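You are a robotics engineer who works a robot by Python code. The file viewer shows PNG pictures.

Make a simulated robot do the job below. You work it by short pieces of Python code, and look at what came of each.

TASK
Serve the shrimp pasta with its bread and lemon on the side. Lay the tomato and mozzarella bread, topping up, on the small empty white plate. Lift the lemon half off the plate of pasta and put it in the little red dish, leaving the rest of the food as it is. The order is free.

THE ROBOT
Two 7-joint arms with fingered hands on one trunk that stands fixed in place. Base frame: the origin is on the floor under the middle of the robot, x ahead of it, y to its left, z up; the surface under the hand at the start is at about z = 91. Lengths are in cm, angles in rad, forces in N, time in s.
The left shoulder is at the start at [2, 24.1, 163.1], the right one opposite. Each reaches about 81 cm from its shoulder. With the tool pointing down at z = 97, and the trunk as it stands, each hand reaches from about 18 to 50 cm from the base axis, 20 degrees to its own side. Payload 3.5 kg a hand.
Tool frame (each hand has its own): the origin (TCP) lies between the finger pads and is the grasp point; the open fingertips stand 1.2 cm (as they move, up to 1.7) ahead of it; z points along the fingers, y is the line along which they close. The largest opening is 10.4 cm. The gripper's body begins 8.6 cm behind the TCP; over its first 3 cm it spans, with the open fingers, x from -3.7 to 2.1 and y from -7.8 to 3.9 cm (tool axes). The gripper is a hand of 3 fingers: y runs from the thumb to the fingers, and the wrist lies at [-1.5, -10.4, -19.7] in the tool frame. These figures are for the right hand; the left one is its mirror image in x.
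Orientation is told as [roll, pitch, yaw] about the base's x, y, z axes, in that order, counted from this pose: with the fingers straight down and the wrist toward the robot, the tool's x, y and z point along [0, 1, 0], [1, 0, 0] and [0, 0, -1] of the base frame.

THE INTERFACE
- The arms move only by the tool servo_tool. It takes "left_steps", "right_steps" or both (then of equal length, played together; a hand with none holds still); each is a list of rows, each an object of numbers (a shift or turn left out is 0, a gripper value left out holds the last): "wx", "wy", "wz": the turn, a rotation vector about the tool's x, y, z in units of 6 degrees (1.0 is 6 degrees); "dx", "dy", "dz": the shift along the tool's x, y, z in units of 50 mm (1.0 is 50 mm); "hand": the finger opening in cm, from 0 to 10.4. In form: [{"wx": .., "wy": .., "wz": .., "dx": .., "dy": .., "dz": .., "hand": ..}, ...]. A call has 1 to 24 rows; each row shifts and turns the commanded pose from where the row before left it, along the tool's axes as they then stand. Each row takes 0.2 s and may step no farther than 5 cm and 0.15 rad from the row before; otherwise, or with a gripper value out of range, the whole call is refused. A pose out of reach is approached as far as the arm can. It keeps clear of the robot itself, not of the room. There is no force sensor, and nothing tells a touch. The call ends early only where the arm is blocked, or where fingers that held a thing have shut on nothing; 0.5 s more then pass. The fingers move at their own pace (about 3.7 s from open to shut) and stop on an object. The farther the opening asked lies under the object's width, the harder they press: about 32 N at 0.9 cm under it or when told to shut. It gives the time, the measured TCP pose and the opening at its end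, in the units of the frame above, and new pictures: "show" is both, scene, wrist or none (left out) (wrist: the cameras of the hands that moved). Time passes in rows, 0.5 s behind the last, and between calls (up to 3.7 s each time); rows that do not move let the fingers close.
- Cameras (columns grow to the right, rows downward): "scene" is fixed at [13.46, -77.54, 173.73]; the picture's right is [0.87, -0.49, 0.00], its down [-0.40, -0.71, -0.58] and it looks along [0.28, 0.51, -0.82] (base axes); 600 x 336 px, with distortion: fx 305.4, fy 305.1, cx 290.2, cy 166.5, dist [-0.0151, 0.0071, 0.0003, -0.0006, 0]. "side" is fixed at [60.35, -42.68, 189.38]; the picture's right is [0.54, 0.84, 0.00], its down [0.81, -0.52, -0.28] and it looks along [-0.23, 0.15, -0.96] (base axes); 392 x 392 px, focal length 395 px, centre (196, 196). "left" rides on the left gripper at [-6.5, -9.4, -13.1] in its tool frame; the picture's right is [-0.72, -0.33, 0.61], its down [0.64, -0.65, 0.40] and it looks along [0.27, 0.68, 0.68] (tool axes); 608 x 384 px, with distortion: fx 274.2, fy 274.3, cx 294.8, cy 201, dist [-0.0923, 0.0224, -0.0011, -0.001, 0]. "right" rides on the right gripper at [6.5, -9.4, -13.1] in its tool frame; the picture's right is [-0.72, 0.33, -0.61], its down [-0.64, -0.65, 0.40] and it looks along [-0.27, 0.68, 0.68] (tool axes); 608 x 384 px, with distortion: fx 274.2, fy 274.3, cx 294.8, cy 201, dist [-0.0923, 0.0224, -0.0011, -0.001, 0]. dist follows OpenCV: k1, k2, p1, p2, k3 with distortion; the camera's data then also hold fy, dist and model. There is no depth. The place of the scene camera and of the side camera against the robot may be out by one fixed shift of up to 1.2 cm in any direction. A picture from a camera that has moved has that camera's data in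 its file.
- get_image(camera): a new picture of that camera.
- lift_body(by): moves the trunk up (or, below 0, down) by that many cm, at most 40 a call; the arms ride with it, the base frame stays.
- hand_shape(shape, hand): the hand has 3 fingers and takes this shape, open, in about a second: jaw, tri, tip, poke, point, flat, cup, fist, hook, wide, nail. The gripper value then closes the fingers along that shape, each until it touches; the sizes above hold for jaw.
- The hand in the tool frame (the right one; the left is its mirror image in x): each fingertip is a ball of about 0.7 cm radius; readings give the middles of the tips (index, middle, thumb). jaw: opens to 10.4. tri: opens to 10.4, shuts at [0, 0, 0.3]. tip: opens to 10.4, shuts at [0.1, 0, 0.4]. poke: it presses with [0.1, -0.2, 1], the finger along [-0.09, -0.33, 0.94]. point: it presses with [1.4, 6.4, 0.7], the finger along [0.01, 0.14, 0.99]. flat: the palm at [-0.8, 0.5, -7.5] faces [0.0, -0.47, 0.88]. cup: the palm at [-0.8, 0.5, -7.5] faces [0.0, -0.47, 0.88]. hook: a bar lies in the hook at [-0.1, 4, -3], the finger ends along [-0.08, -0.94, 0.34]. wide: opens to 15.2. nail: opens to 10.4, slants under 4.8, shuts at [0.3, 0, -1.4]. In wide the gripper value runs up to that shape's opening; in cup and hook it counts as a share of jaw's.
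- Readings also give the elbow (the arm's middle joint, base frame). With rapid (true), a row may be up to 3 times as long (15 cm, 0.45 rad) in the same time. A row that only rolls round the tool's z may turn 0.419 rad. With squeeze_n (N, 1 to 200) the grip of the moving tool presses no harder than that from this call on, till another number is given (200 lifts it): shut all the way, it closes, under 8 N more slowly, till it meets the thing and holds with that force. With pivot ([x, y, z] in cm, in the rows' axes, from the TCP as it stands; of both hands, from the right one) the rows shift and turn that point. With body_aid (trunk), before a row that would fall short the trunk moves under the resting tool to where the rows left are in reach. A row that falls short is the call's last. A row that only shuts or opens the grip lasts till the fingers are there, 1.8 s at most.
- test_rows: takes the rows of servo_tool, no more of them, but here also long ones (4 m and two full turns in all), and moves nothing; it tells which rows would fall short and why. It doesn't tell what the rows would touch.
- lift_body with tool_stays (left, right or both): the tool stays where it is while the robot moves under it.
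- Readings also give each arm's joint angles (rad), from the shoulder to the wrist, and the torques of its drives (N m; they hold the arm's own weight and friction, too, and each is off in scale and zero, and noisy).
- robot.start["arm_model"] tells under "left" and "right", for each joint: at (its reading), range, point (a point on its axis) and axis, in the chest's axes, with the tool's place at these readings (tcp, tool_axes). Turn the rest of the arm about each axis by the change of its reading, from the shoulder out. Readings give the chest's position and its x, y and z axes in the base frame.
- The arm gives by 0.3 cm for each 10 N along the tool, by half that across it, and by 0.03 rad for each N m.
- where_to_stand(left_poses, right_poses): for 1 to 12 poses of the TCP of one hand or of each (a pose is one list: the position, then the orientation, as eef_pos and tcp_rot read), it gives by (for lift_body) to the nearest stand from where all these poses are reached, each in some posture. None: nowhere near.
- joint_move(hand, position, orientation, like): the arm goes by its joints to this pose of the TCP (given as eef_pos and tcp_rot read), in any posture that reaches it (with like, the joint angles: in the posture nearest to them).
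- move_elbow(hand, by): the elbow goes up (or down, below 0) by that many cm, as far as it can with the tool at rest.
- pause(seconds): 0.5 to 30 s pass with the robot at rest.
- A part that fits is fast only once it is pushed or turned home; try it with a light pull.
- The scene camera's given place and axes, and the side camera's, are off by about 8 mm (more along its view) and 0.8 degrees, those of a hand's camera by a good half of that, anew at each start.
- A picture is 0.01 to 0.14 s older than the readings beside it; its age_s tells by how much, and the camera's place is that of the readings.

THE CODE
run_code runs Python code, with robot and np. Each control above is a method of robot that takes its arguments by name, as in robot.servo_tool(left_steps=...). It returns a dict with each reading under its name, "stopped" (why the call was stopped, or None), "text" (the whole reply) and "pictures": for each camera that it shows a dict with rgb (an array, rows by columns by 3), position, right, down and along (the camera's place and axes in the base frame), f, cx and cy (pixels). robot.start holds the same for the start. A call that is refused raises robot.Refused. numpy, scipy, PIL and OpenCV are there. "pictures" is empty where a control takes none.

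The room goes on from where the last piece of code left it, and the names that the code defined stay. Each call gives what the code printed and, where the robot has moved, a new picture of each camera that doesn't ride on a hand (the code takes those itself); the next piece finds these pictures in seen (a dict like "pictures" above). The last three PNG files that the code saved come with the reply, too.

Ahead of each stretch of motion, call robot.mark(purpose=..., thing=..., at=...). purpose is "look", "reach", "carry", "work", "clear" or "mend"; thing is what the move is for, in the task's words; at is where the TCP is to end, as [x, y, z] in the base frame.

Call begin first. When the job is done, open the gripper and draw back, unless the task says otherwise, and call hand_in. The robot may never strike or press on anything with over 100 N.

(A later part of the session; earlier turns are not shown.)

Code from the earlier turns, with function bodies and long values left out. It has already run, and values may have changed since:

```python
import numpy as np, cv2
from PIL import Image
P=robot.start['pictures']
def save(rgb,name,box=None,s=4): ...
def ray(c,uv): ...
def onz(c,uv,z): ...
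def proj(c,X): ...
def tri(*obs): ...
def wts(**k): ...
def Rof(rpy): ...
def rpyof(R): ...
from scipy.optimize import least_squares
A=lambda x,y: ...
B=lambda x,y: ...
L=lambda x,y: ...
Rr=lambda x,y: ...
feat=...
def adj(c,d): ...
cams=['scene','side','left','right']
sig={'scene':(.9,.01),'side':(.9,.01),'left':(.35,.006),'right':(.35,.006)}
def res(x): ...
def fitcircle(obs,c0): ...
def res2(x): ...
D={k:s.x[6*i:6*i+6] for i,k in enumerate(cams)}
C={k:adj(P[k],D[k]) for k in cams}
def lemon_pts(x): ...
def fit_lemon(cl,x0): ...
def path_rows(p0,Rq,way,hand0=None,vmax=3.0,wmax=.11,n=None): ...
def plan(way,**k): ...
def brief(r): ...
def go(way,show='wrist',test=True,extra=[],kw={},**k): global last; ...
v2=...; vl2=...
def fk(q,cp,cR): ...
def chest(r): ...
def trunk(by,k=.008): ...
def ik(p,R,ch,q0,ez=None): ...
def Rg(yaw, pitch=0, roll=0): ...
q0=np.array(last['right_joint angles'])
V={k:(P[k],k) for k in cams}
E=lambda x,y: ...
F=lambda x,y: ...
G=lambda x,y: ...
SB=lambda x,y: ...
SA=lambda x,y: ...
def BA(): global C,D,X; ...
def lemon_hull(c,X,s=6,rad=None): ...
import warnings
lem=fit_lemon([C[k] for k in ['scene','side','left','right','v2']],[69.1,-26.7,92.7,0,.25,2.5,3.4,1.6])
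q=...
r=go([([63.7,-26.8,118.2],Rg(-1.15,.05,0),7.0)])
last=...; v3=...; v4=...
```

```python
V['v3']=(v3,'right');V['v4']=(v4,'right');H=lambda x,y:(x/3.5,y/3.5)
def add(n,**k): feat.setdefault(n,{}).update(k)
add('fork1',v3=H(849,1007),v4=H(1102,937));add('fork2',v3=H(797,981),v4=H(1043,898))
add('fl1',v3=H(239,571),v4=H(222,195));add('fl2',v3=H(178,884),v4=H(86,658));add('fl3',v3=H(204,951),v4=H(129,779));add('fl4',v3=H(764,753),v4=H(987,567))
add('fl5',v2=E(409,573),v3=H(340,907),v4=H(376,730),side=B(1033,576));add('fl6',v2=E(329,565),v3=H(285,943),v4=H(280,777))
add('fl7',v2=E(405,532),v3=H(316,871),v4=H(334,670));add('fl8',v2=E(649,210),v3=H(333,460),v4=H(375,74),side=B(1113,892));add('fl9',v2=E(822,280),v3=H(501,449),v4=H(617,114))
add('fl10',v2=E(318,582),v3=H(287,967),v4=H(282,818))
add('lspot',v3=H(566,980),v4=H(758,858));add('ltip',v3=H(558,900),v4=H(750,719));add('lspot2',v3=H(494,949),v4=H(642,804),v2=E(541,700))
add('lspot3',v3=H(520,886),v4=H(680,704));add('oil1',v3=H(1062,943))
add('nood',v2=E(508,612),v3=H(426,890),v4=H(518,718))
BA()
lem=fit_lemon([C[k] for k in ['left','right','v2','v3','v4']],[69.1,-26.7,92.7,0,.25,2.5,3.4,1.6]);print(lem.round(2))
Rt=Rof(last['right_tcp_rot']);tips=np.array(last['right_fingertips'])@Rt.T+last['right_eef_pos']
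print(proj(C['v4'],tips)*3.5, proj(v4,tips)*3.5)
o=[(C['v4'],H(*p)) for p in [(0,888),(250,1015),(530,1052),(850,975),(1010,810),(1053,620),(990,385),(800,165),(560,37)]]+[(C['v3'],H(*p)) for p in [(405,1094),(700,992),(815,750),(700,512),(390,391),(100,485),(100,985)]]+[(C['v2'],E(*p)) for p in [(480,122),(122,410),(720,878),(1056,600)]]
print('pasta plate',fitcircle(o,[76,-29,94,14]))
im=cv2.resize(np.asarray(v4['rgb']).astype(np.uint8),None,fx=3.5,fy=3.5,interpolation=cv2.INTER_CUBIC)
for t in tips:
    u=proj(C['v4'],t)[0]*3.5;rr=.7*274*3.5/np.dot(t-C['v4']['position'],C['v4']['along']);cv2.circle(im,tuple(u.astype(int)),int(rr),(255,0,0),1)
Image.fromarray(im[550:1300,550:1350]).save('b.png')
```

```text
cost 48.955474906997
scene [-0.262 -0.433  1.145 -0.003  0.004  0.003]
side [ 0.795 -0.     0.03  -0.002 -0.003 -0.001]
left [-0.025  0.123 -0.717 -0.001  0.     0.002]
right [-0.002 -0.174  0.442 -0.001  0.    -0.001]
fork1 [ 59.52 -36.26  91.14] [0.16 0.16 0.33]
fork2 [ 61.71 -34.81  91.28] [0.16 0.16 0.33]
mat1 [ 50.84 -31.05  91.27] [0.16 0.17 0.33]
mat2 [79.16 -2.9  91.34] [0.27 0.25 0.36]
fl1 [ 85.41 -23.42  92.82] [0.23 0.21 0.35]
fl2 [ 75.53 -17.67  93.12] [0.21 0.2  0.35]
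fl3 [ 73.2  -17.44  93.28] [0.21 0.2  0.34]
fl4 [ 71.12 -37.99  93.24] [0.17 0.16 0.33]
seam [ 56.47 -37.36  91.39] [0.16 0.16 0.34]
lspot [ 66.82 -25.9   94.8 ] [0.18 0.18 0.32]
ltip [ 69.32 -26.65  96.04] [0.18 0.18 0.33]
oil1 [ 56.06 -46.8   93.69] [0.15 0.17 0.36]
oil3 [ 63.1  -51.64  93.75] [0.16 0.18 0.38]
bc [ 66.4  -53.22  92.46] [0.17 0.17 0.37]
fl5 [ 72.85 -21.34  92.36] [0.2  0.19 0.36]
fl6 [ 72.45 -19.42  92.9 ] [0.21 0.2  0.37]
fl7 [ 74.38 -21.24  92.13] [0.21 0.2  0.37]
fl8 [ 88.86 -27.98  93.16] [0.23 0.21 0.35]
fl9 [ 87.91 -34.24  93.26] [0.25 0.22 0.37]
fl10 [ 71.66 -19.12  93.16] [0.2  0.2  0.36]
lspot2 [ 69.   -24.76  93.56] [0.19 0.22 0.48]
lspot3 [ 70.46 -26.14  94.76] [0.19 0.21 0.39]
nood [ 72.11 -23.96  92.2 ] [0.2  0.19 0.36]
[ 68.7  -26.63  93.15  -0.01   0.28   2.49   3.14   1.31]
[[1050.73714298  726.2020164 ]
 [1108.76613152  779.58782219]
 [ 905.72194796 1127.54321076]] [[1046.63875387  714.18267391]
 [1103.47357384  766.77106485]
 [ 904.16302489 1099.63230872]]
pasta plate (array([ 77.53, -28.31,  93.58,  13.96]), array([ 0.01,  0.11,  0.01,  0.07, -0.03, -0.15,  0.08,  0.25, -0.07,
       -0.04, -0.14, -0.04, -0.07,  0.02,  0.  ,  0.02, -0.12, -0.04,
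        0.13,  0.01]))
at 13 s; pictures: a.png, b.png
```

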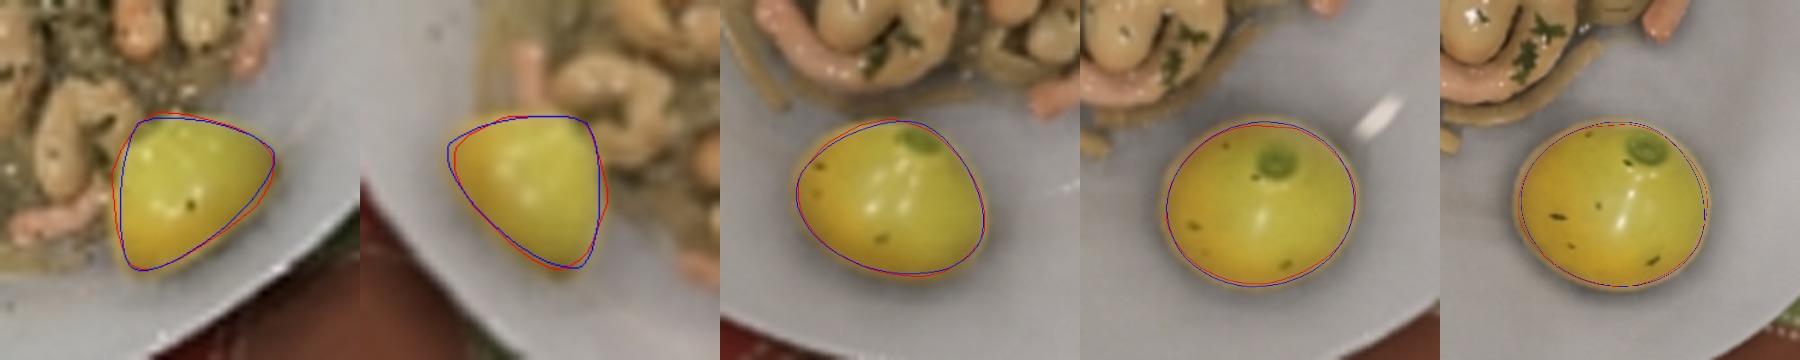

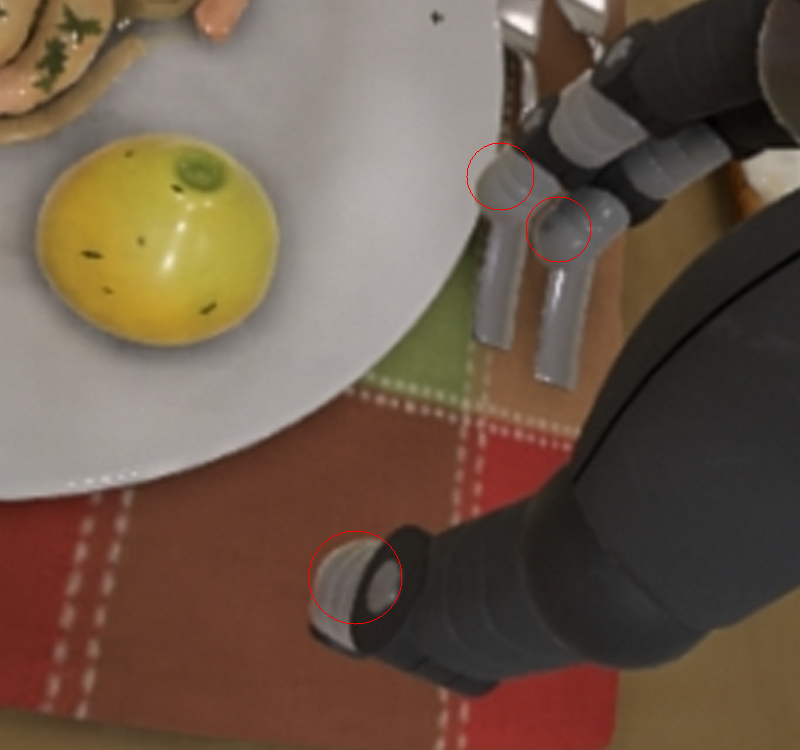

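```python
print(onz(C['v4'],H(693,597),92.2),onz(C['v4'],H(765,588),93),onz(C['v4'],H(620,672),92.2))
robot.mark(purpose='reach',thing='lemon half',at=[68.95,-26.6,94.15])
RL=Rg(-1.1,.11,0)
r=go([([68.3,-26.7,98.3],RL,None),([68.95,-26.6,94.15],RL,None)],vmax=1.3)
if r:
    v5=r['pictures']['right'];save(v5['rgb'],'a.png',(150,120,400,384),5)
    sdp=robot.get_image(camera='side')['pictures']['side'];save(sdp['rgb'],'b.png',(220,250,350,380),8)
    scp=robot.get_image(camera='scene')['pictures']['scene'];save(scp['rgb'],'c.png',(320,90,410,160),12)
```

```text
[ 73.42506748 -29.21293     92.2       ] [ 72.79500297 -30.69405971  93.        ] [ 72.25473863 -26.52681846  92.2       ]
stopped None
time 15.7
right_eef_pos [68.86, -26.59, 94.01]
right_tcp_rot [-0.001, 0.115, -1.097]
right_width 7.13
right_fingertips [[0.65, 4.21, 0.36], [-1.09, 4.21, 0.4], [0.04, -4.16, 0.3]]
right_joint angles [1.349, -0.024, -0.157, 0.663, -0.353, -1.646, 1.124]
right_joint torques [15.42, -0.67, 0.18, 4.66, -0.49, 0.22, 0.07]
right_elbow [36.17, -23.12, 109.68]
left_eef_pos [26.79, -4.82, 70.13]
left_elbow [14.66, 24.35, 88.46]
chest position [5.25, 0.01, 118.29]
chest axes [[0.9892, 0.0, -0.1469], [0.0, 1.0, 0.0], [0.1469, 0.0, 0.9892]]
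trunk travel left (down, up) [-27.6, 47.8]
at 16 s; pictures: scene, side, a.png, b.png, c.png
```

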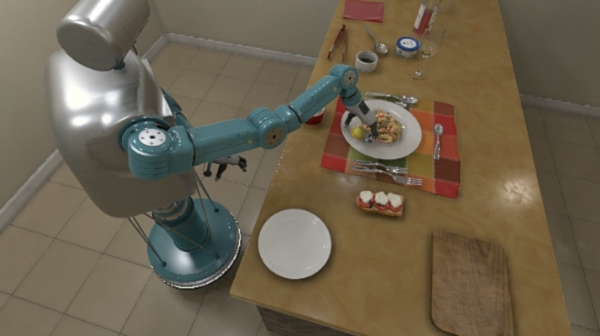

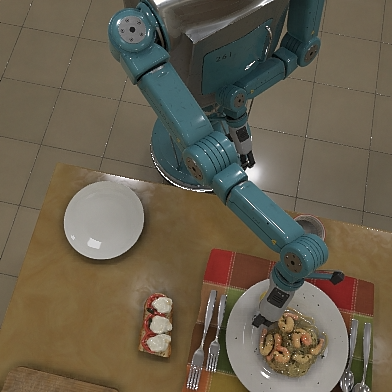

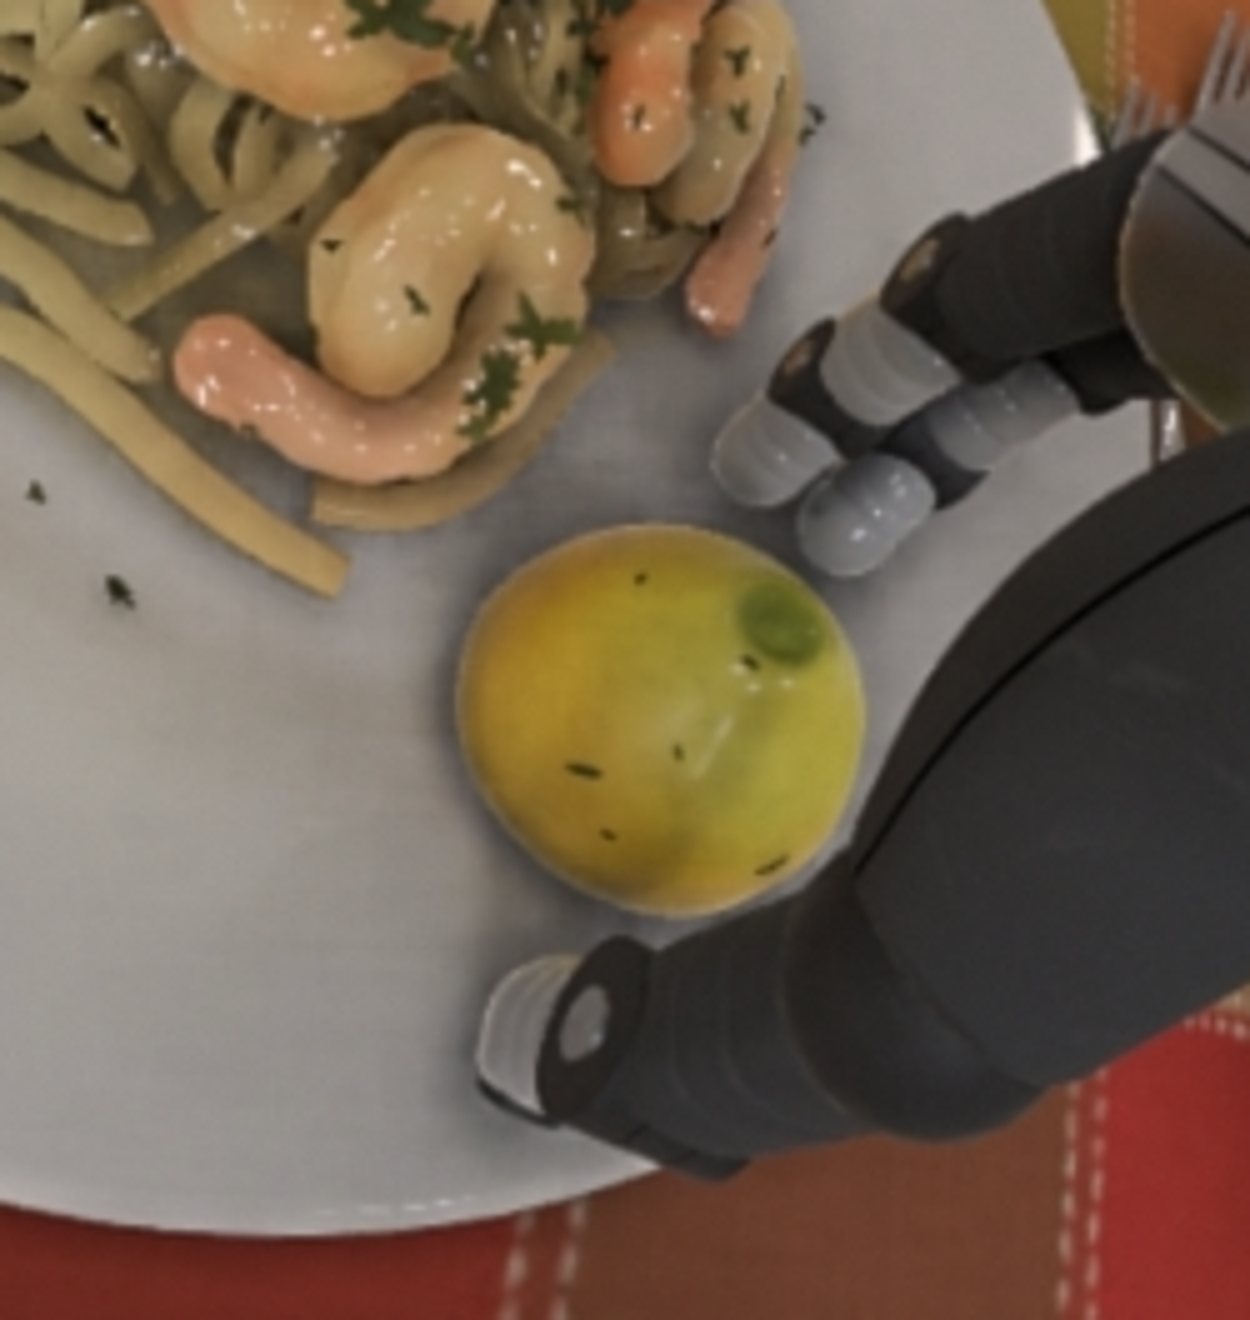

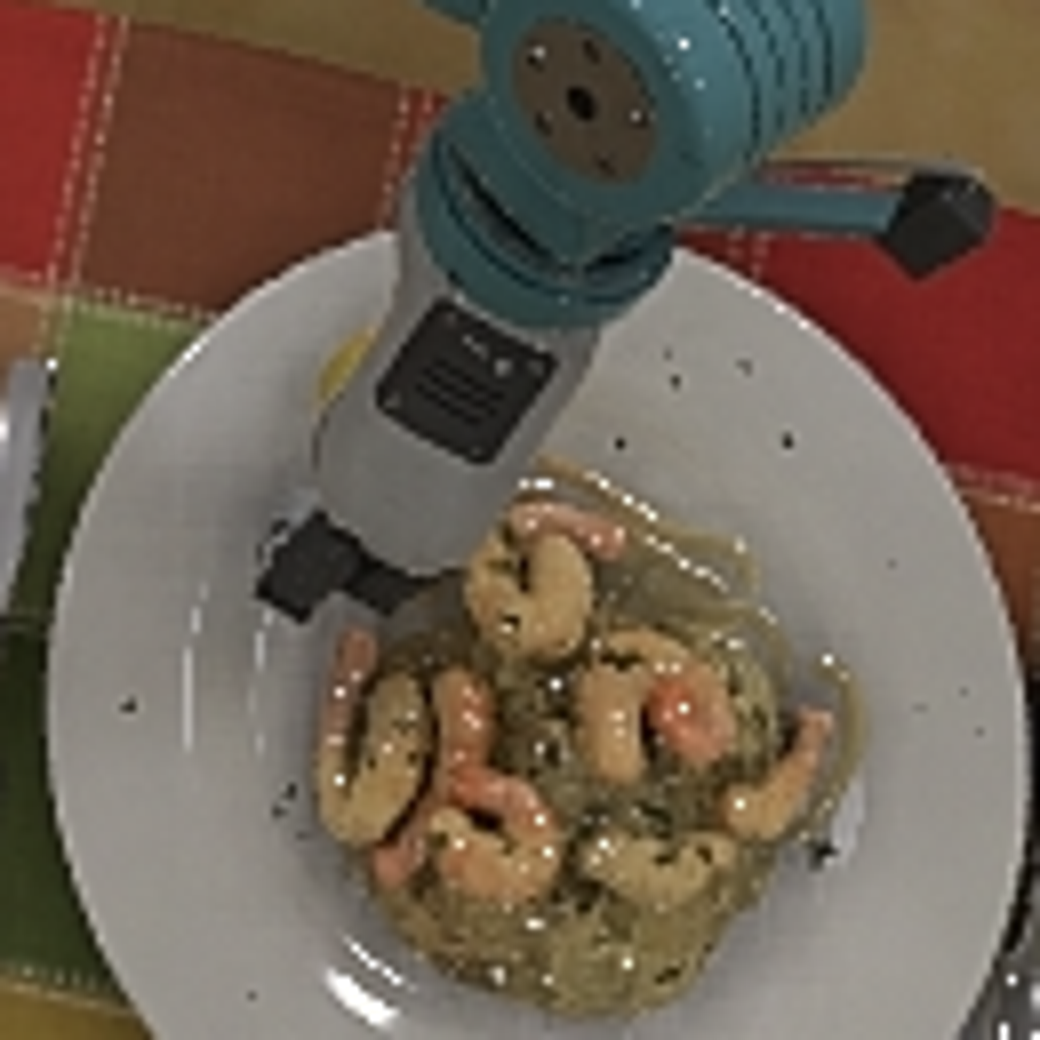

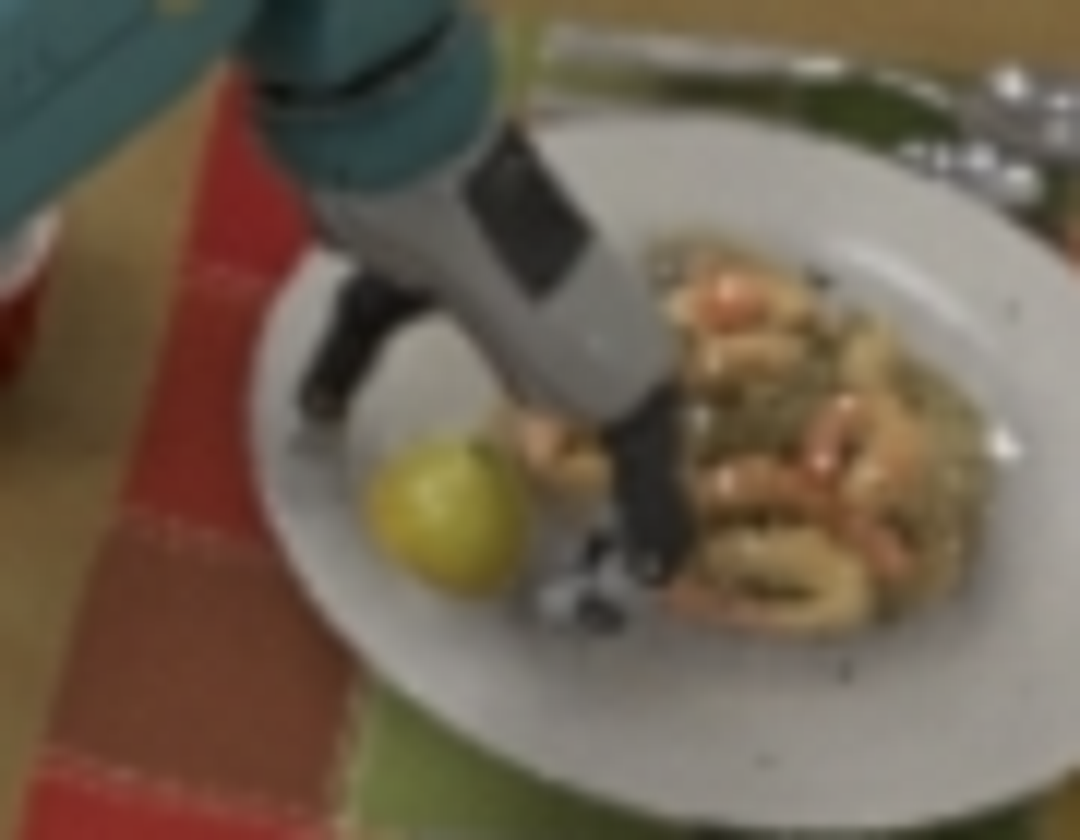

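```python
last=robot.servo_tool(right_steps=[{'hand':0}],squeeze_n=6,show='wrist');brief(last)
v6=robot.get_image(camera='right');print(v6['text']);v6=v6['pictures']['right'];save(v6['rgb'],'a.png',(150,120,400,384),4)
save(vl2['rgb'],'b.png',(230,30,315,115),12);save(P['side']['rgb'],'c.png',(278,205,335,262),16)
```

```text
stopped None
time 18.0
right_eef_pos [68.86, -26.59, 94.03]
right_tcp_rot [0.001, 0.115, -1.098]
right_width 4.15
right_fingertips [[0.56, 2.61, 0.34], [-1.1, 2.42, 0.5], [0.01, -3.55, 0.33]]
right_joint angles [1.349, -0.024, -0.157, 0.663, -0.354, -1.648, 1.127]
right_joint torques [15.4, -0.63, 0.52, 4.5, -0.39, 0.22, 0.03]
right_elbow [36.17, -23.12, 109.68]
left_eef_pos [26.79, -4.82, 70.12]
left_elbow [14.66, 24.35, 88.46]
chest position [5.24, 0.02, 118.29]
chest axes [[0.9892, 0.0, -0.1468], [0.0, 1.0, -0.0001], [0.1468, 0.0001, 0.9892]]
trunk travel left (down, up) [-27.6, 47.8]
taken
at 18 s; pictures: scene, side, a.png, b.png, c.png
```

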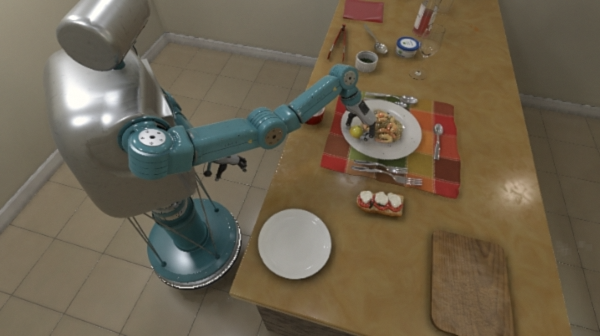

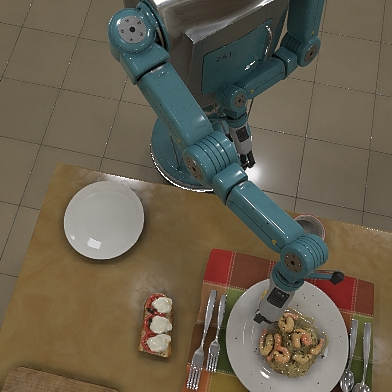

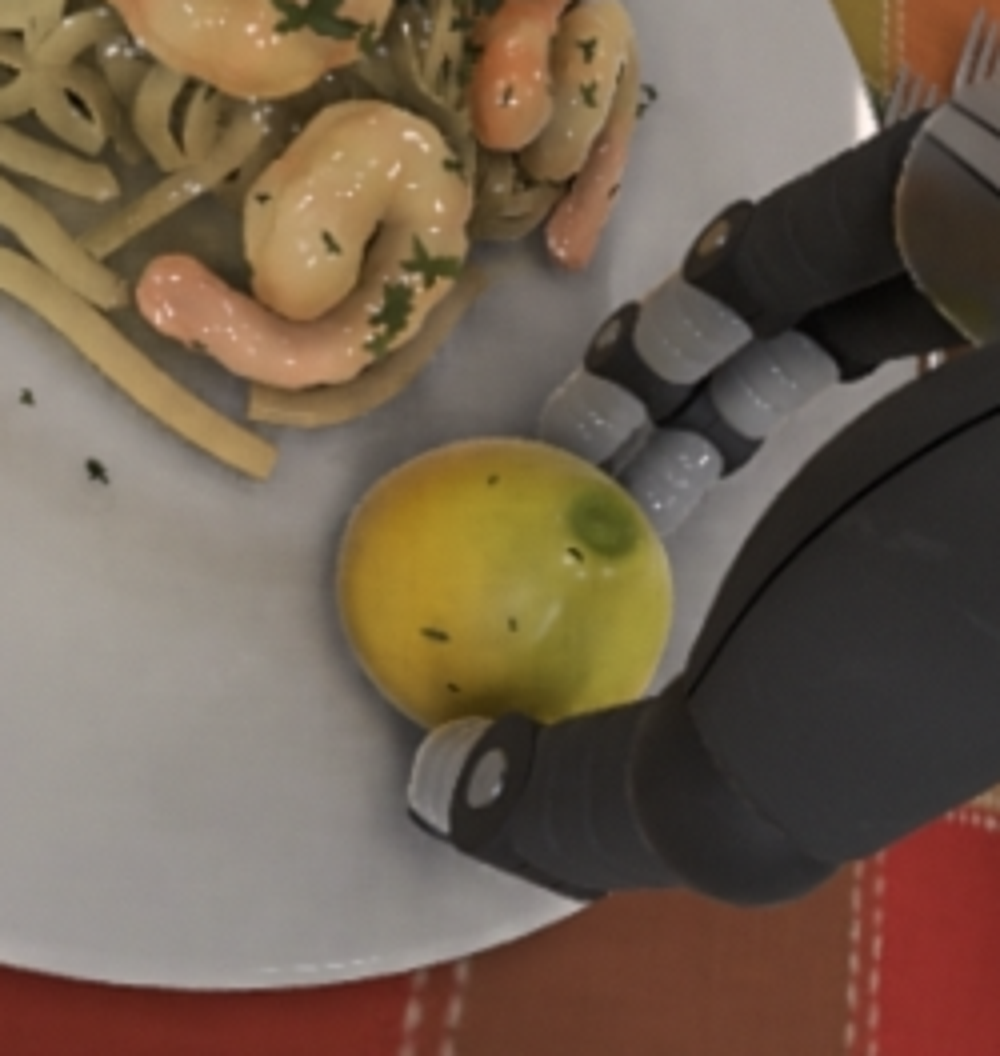

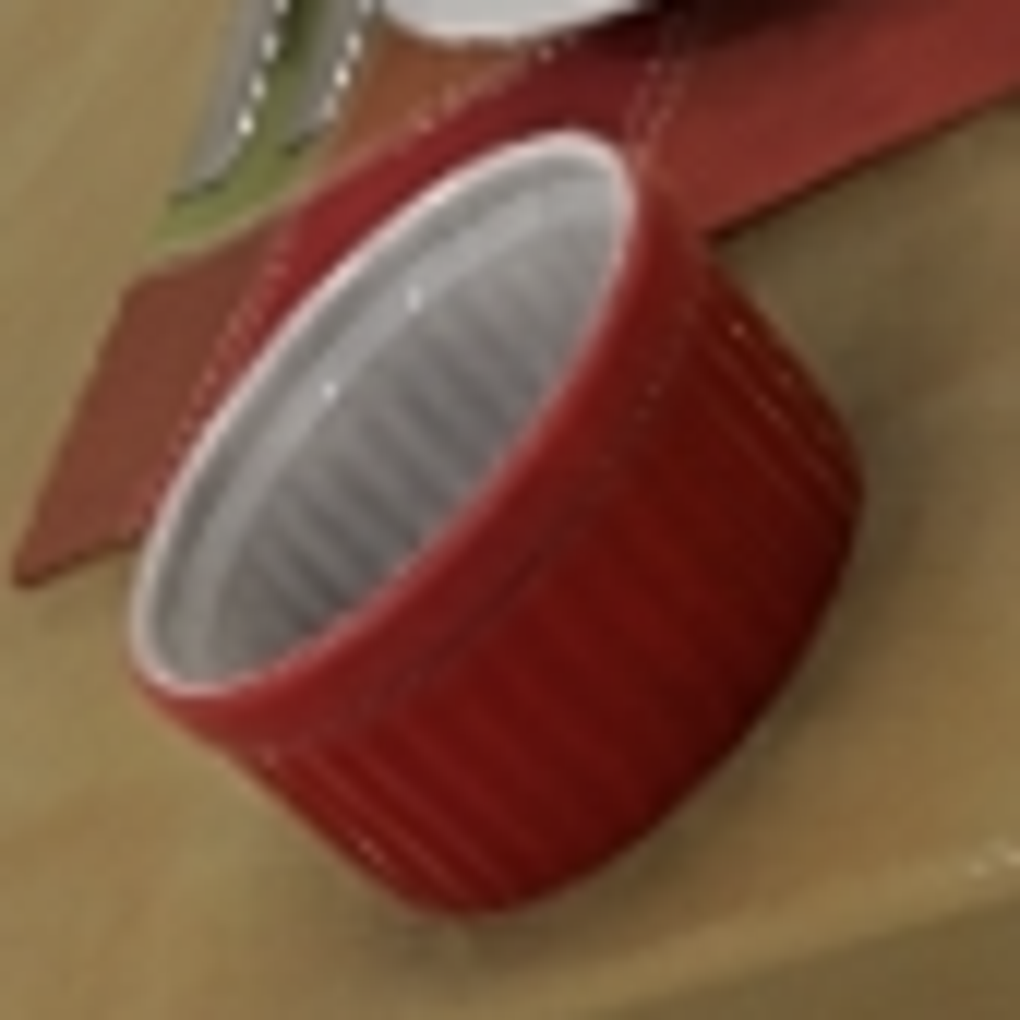

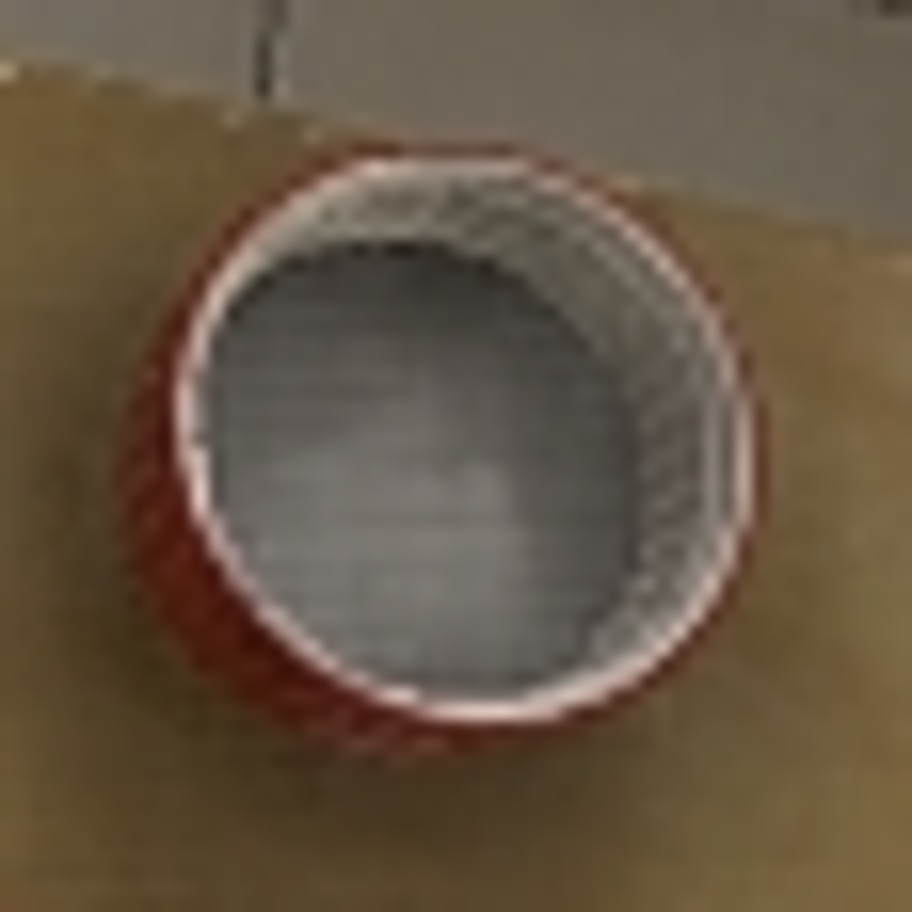

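```python
o=[(C['side'],(278+x/16,205+y/16)) for x,y in [(450,162),(186,400),(500,712),(745,470),(660,237),(270,618),(265,215),(672,650)]]+[(C['vl2'],(230+x/12,30+y/12)) for x,y in [(560,142),(623,200),(560,370),(400,570),(200,690),(142,620),(220,400),(400,220)]]+[(C['v2'],G(*p)) for p in [(0,478),(55,500),(92,548),(94,590),(60,642),(10,673)]]+[(C['right'],Rr(*p)) for p in [(155,147),(107,165),(96,195),(125,253),(190,296),(265,316),(310,295),(316,262),(283,202),(220,160)]]
dish,e=fitcircle(o,[60,-10,96,4.3]);print(dish,e)
print([ (onz(C['side'],(278+x/16,205+y/16),91.7)[:2]-dish[:2]).round(2) for x,y in [(380,243),(520,280),(635,430),(590,630),(240,290)]])
robot.mark(purpose='carry',thing='lemon half',at=[float(dish[0]),float(dish[1]),95])
r=go([([68.7,-26.4,97.0],Rof(last['right_tcp_rot']),None)],vmax=1.0)
v7=r['pictures']['right'];save(v7['rgb'],'a.png',(150,120,400,384),4)
scp=robot.get_image(camera='scene')['pictures']['scene'];save(scp['rgb'],'c.png',(320,90,410,160),12)
```

```text
[ 60.3  -10.2   95.71   4.24] [-0.08 -0.   -0.03 -0.11  0.09 -0.01  0.14  0.05 -0.33 -0.33 -0.26  0.07
  0.28  0.03  0.29 -0.2   0.05  0.06  0.05  0.12  0.14  0.14 -0.24 -0.19
 -0.06  0.04 -0.09  0.14  0.15  0.09  0.07 -0.07]
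[array([-3.19,  2.02]), array([-1.52,  3.51]), array([1.36, 3.56]), array([3.48, 1.05]), array([-3.78, -0.28])]
stopped None
time 19.4
right_eef_pos [68.64, -26.23, 97.0]
right_tcp_rot [0.001, 0.115, -1.098]
right_width 4.26
right_fingertips [[0.56, 2.61, 0.34], [-1.1, 2.42, 0.5], [0.03, -3.37, 0.3]]
right_joint angles [1.386, -0.026, -0.155, 0.693, -0.354, -1.709, 1.1]
right_joint torques [16.5, -0.72, 0.6, 4.46, -0.42, 0.38, 0.04]
right_elbow [36.8, -22.85, 110.98]
left_eef_pos [26.79, -4.82, 70.12]
left_elbow [14.66, 24.35, 88.46]
chest position [5.25, 0.01, 118.29]
chest axes [[0.9891, 0.0, -0.1469], [0.0, 1.0, 0.0], [0.1469, 0.0, 0.9891]]
trunk travel left (down, up) [-27.6, 47.8]
at 19 s; pictures: scene, side, a.png, c.png
```

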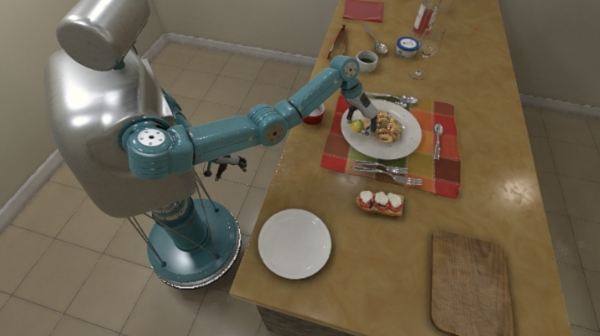

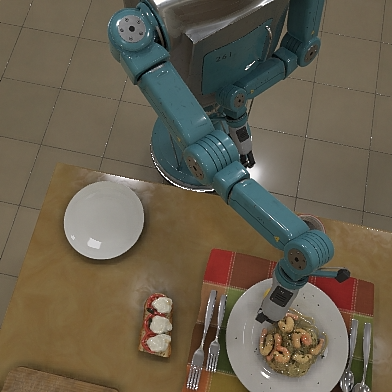

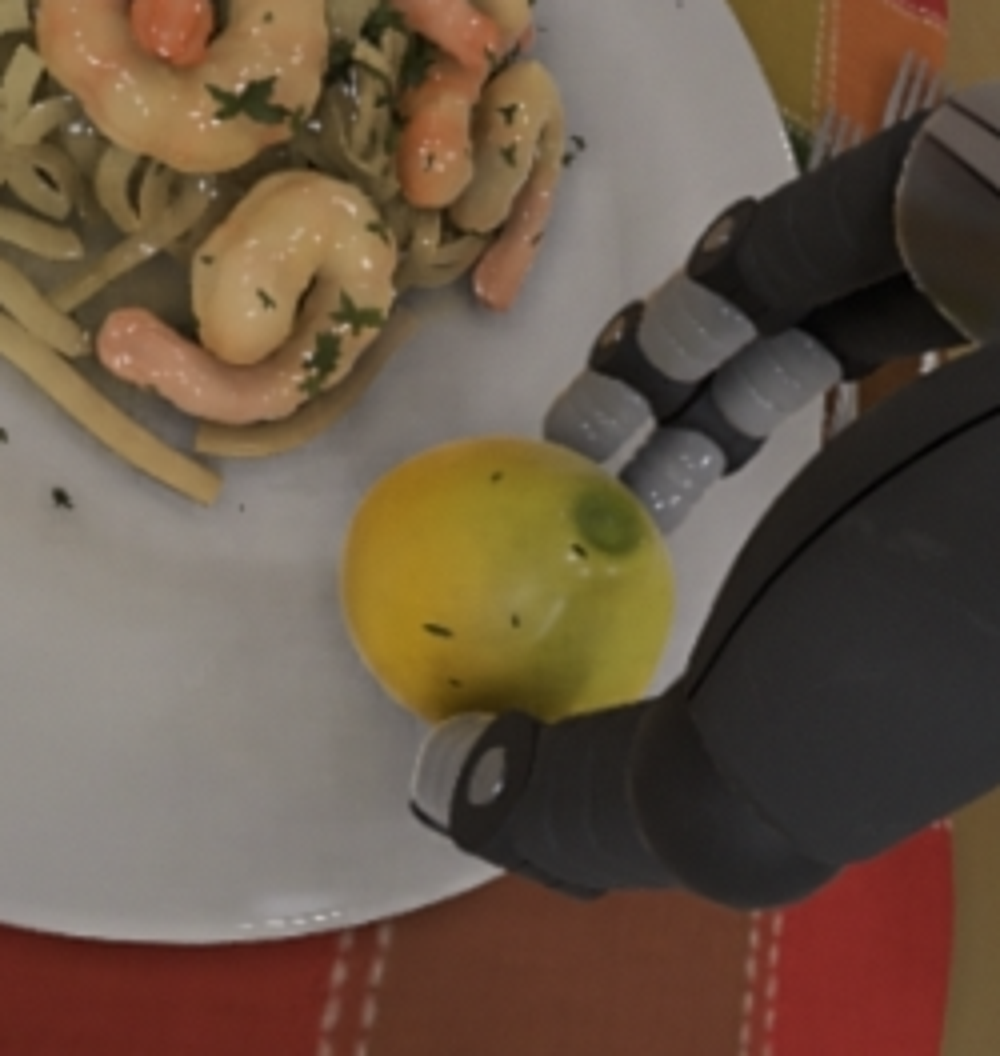

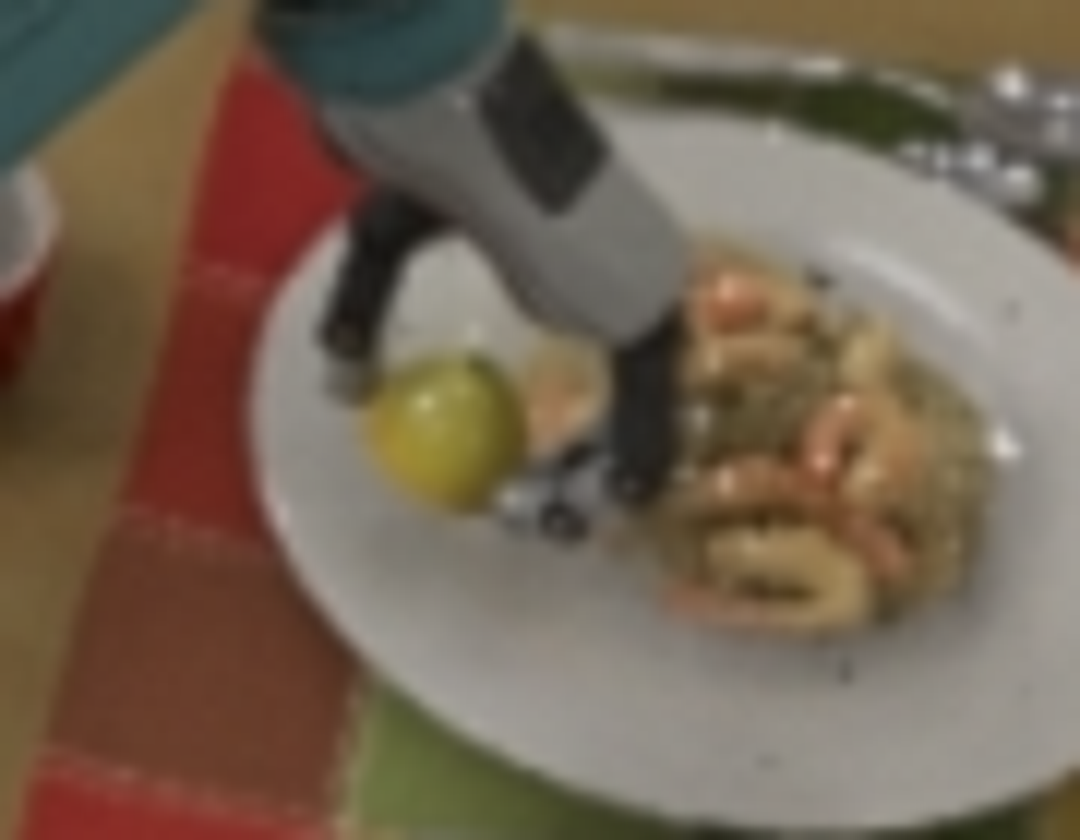

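```python
ch=chest(last);q0=np.array(last['right_joint angles'])
for yaw in (-1.1,-.9,-.7,-.5):
    q=q0
    for t in np.linspace(0,1,6)[1:]:
        q,e,el,d=ik(np.array([68.6,-26.2,97])*(1-t)+t*np.array([60.5,-10.5,98.8]),Rg(-1.1*(1-t)+t*yaw,.115*(1-t)-.06*t,.2*t),ch,q)
    print(yaw,q.round(2),round(e,2),el.round(1),round(d,1))
RD=Rg(-.8,-.06,.2)
cen=np.array([-.12,-.3,.35])
pD=np.array([dish[0],dish[1],98.4])-RD@cen;print(pD)
r=go([([66,-21,99.2],Rg(-1.0,.06,.07),None),(pD,RD,None)],vmax=1.9)
if r:
    v8=robot.get_image(camera='right')['pictures']['right'];save(v8['rgb'],'a.png',(130,130,400,384),5)
    sdp=robot.get_image(camera='side')['pictures']['side'];save(sdp['rgb'],'b.png',(260,180,350,270),10)
    scp=robot.get_image(camera='scene')['pictures']['scene'];save(scp['rgb'],'c.png',(275,65,345,135),14)
```

```text
-1.1 [ 0.99 -0.34 -0.32  1.39 -0.75 -1.95  1.22] 0.0 [ 30.  -13.1 101.2] 48.2
-0.9 [ 0.97 -0.2  -0.42  1.52 -0.51 -1.95  1.14] 0.0 [ 30.5 -16.8 100. ] 46.1
-0.7 [ 0.94 -0.15 -0.41  1.61 -0.38 -1.89  0.99] 0.0 [ 30.1 -18.4  99. ] 44.3
-0.5 [ 0.91 -0.1  -0.38  1.68 -0.24 -1.82  0.83] 0.0 [ 29.8 -19.9  98.3] 43.0
[ 60.5277953  -10.36554545  98.78419267]
stopped None
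time 22.5
right_eef_pos [60.49, -10.35, 98.91]
right_tcp_rot [0.203, -0.057, -0.8]
right_width 4.26
right_fingertips [[0.56, 2.61, 0.34], [-1.1, 2.42, 0.5], [0.03, -3.37, 0.3]]
right_joint angles [1.049, -0.023, -0.604, 1.567, -0.188, -1.983, 1.262]
right_joint torques [12.65, -1.9, 2.51, 3.74, -0.43, 0.53, 0.01]
right_elbow [32.26, -21.68, 101.01]
left_eef_pos [26.8, -4.82, 70.12]
left_elbow [14.23, 24.46, 88.41]
chest position [5.29, 0.07, 118.19]
chest axes [[0.989, 0.0, -0.1479], [0.0, 1.0, 0.0], [0.1479, 0.0, 0.989]]
trunk travel left (down, up) [-27.6, 47.8]
at 23 s; pictures: scene, side, a.png, b.png, c.png
```

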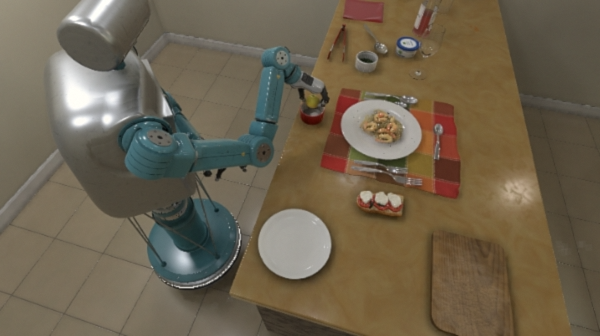

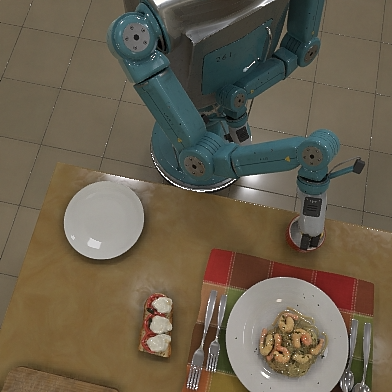

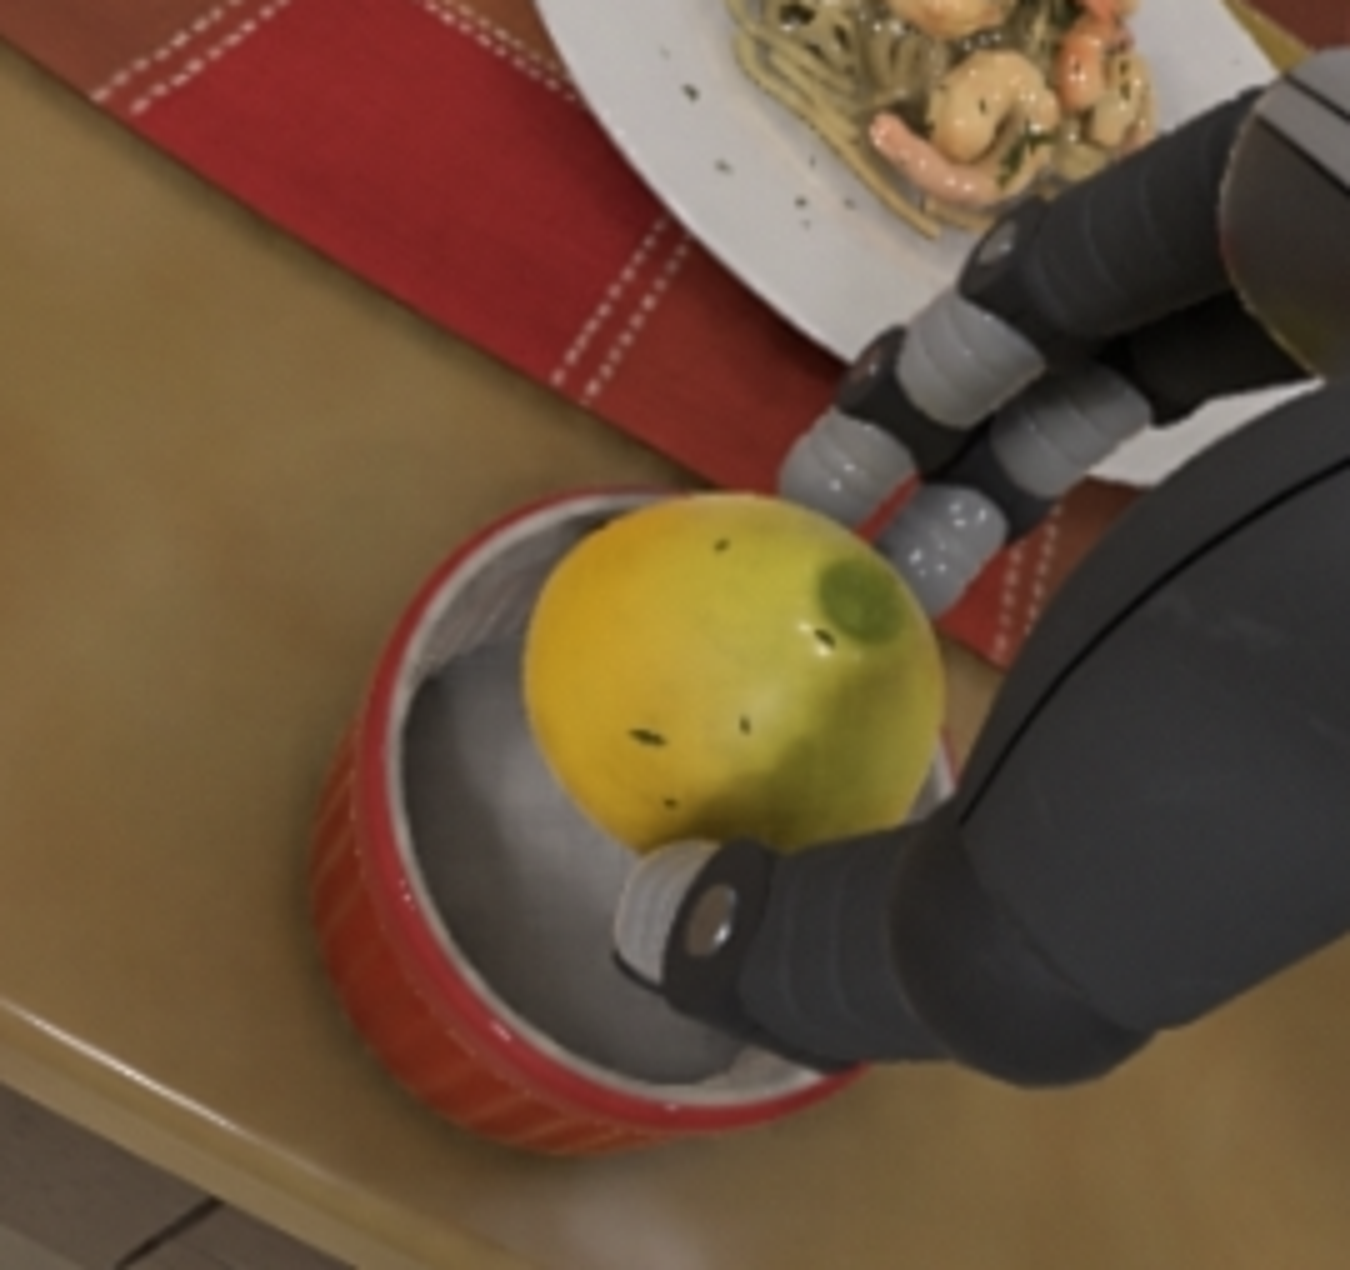

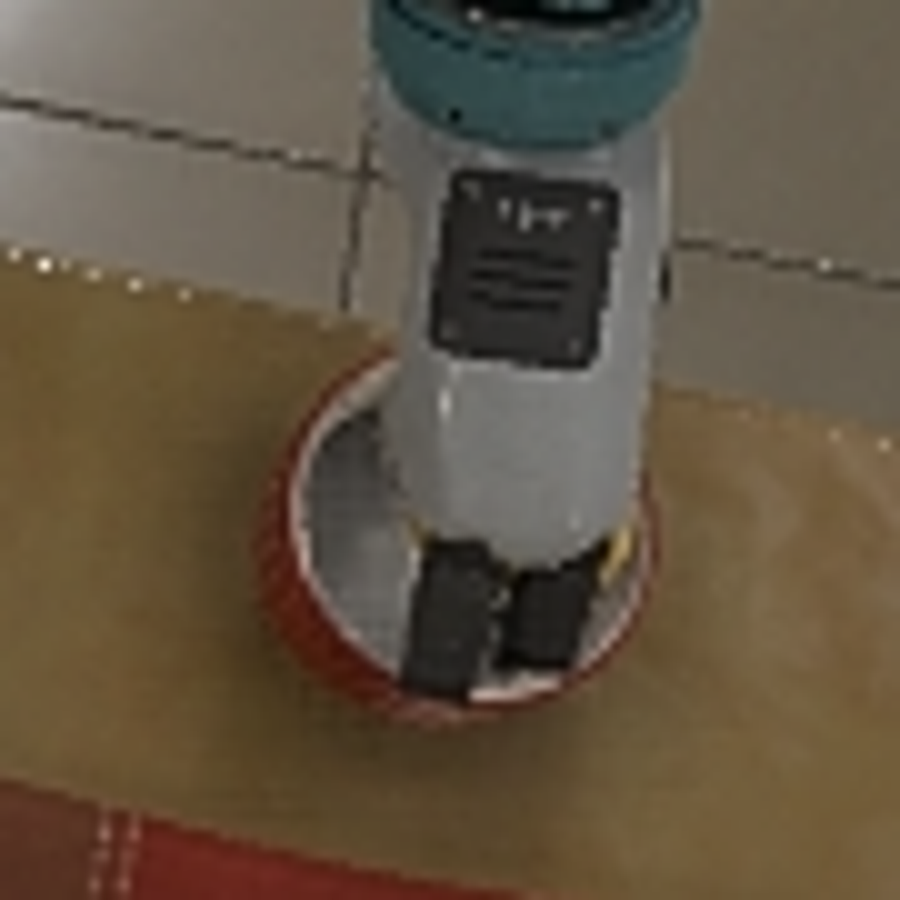

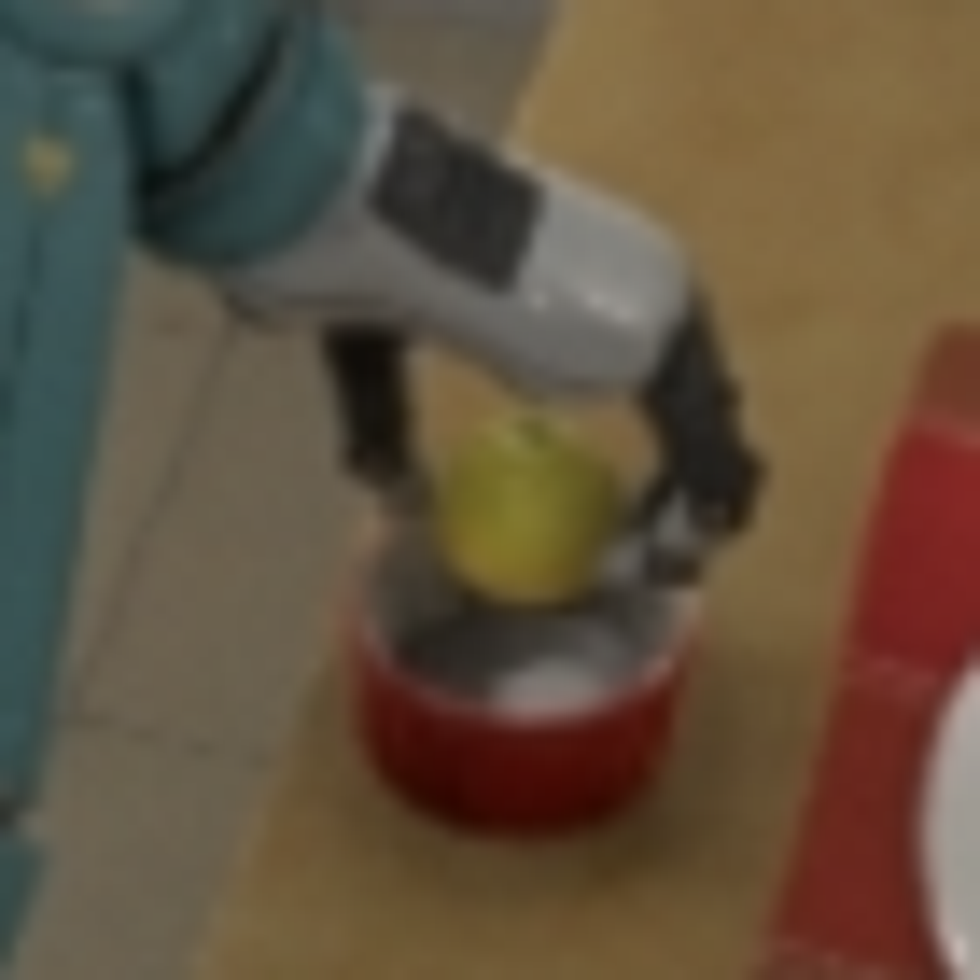

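```python
V['v8']=(v8,'right');K8=lambda x,y:(130+x/5,130+y/5)
add('fl2',v8=K8(691,92));add('fl3',v8=K8(724,167));add('fl6',v8=K8(801,203));add('fl5',v8=K8(850,204));add('fl10',v8=K8(807,223))
import io,contextlib
with contextlib.redirect_stdout(io.StringIO()) as f_: BA()
print(f_.getvalue()[:420])
o8=[(C['v8'],K8(*p)) for p in [(610,503),(530,523),(450,590),(400,690),(394,790),(425,900),(500,1005),(600,1073),(700,1095),(800,1080),(943,770)]]
o=[(C['side'],(278+x/16,205+y/16)) for x,y in [(450,162),(186,400),(500,712),(745,470),(660,237),(270,618),(265,215),(672,650)]]+[(C['v2'],G(*p)) for p in [(0,478),(55,500),(92,548),(94,590),(60,642),(10,673)]]+[(C['right'],Rr(*p)) for p in [(155,147),(107,165),(96,195),(125,253),(190,296),(265,316),(310,295),(316,262),(283,202),(220,160)]]
dish,e=fitcircle(o8+o8+o,[60,-10,96,4.3]);print(dish,e)
Rt=Rof(last['right_tcp_rot']);pT=np.array(last['right_eef_pos'])
def ontool(c,uv,x):
    o,v=ray(c,uv);o=Rt.T@(o-pT);v=Rt.T@v;return (o+v*(x-o[0])/v[0]).round(2)
print('DIP',ontool(C['v8'],K8(868,368),1.3),'PIP',ontool(C['v8'],K8(995,248),1.4),'thumb IP',ontool(C['v8'],K8(710,920),.8),'thumb nail end',ontool(C['v8'],K8(616,957),.3),ontool(C['v8'],K8(660,992),.3))
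S=lambda x,y:(275+x/14,65+y/14)
for n,p,x in [('PIPout',(762,480),-.3),('DIPout',(697,577),-1),('thumbIPout',(343,465),0),('thumb base',(322,340),0),('lemontip',(535,428),.4),('mid tip',(620,565),-1.1)]: print(n,ontool(C['scene'],S(*p),x))
print('dish centre in tool',Rt.T@(dish[:3]-pT))
```

```text
cost 50.961783113282706
scene [-0.251 -0.449  1.164 -0.004  0.003  0.002]
side [ 0.852 -0.003  0.056 -0.003 -0.004 -0.002]
left [ 0.012  0.18  -0.67  -0.002  0.002  0.001]
right [-0.096 -0.168  0.488 -0.001  0.    -0.003]
fork1 [ 59.51 -36.26  90.99] [0.15 0.15 0.31]
fork2 [ 61.71 -34.81  91.12] [0.16 0.15 0.31]
mat1 [ 50.82 -31.05  91.12] [0.16 0.15 0.31]
mat2 [79.18 -2.83 91.1 ] [0.26 0.22 0.32]
fl1 [ 85.46 -23.38 
[ 60.25 -10.29  95.54   4.2 ] [-0.07 -0.03 -0.05 -0.02 -0.03 -0.04 -0.04 -0.02 -0.03 -0.02 -0.13 -0.07
 -0.03 -0.05 -0.02 -0.03 -0.04 -0.04 -0.02 -0.03 -0.02 -0.13  0.01 -0.08
 -0.02  0.06  0.25 -0.09  0.13  0.15  0.09  0.05 -0.02  0.03  0.07  0.1
 -0.1  -0.04  0.06  0.09 -0.11  0.07  0.08  0.04  0.1   0.02]
DIP [ 1.3   3.36 -0.87] PIP [ 1.4   4.23 -3.02] thumb IP [ 0.8  -4.24 -1.77] thumb nail end [ 0.3  -4.08  0.77] [ 0.3  -4.57 -0.46]
PIPout [-0.3   5.57 -2.55]
DIPout [-1.    4.1   0.84]
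thumbIPout [ 0.   -5.26 -0.05]
thumb base [ 0.   -5.37 -4.92]
lemontip [ 0.4  -0.27 -2.25]
mid tip [-1.1   2.16  0.72]
dish centre in tool [-0.80358904 -0.40189552  3.25742608]
at 23 s; pictures: none, as the robot has not moved
```

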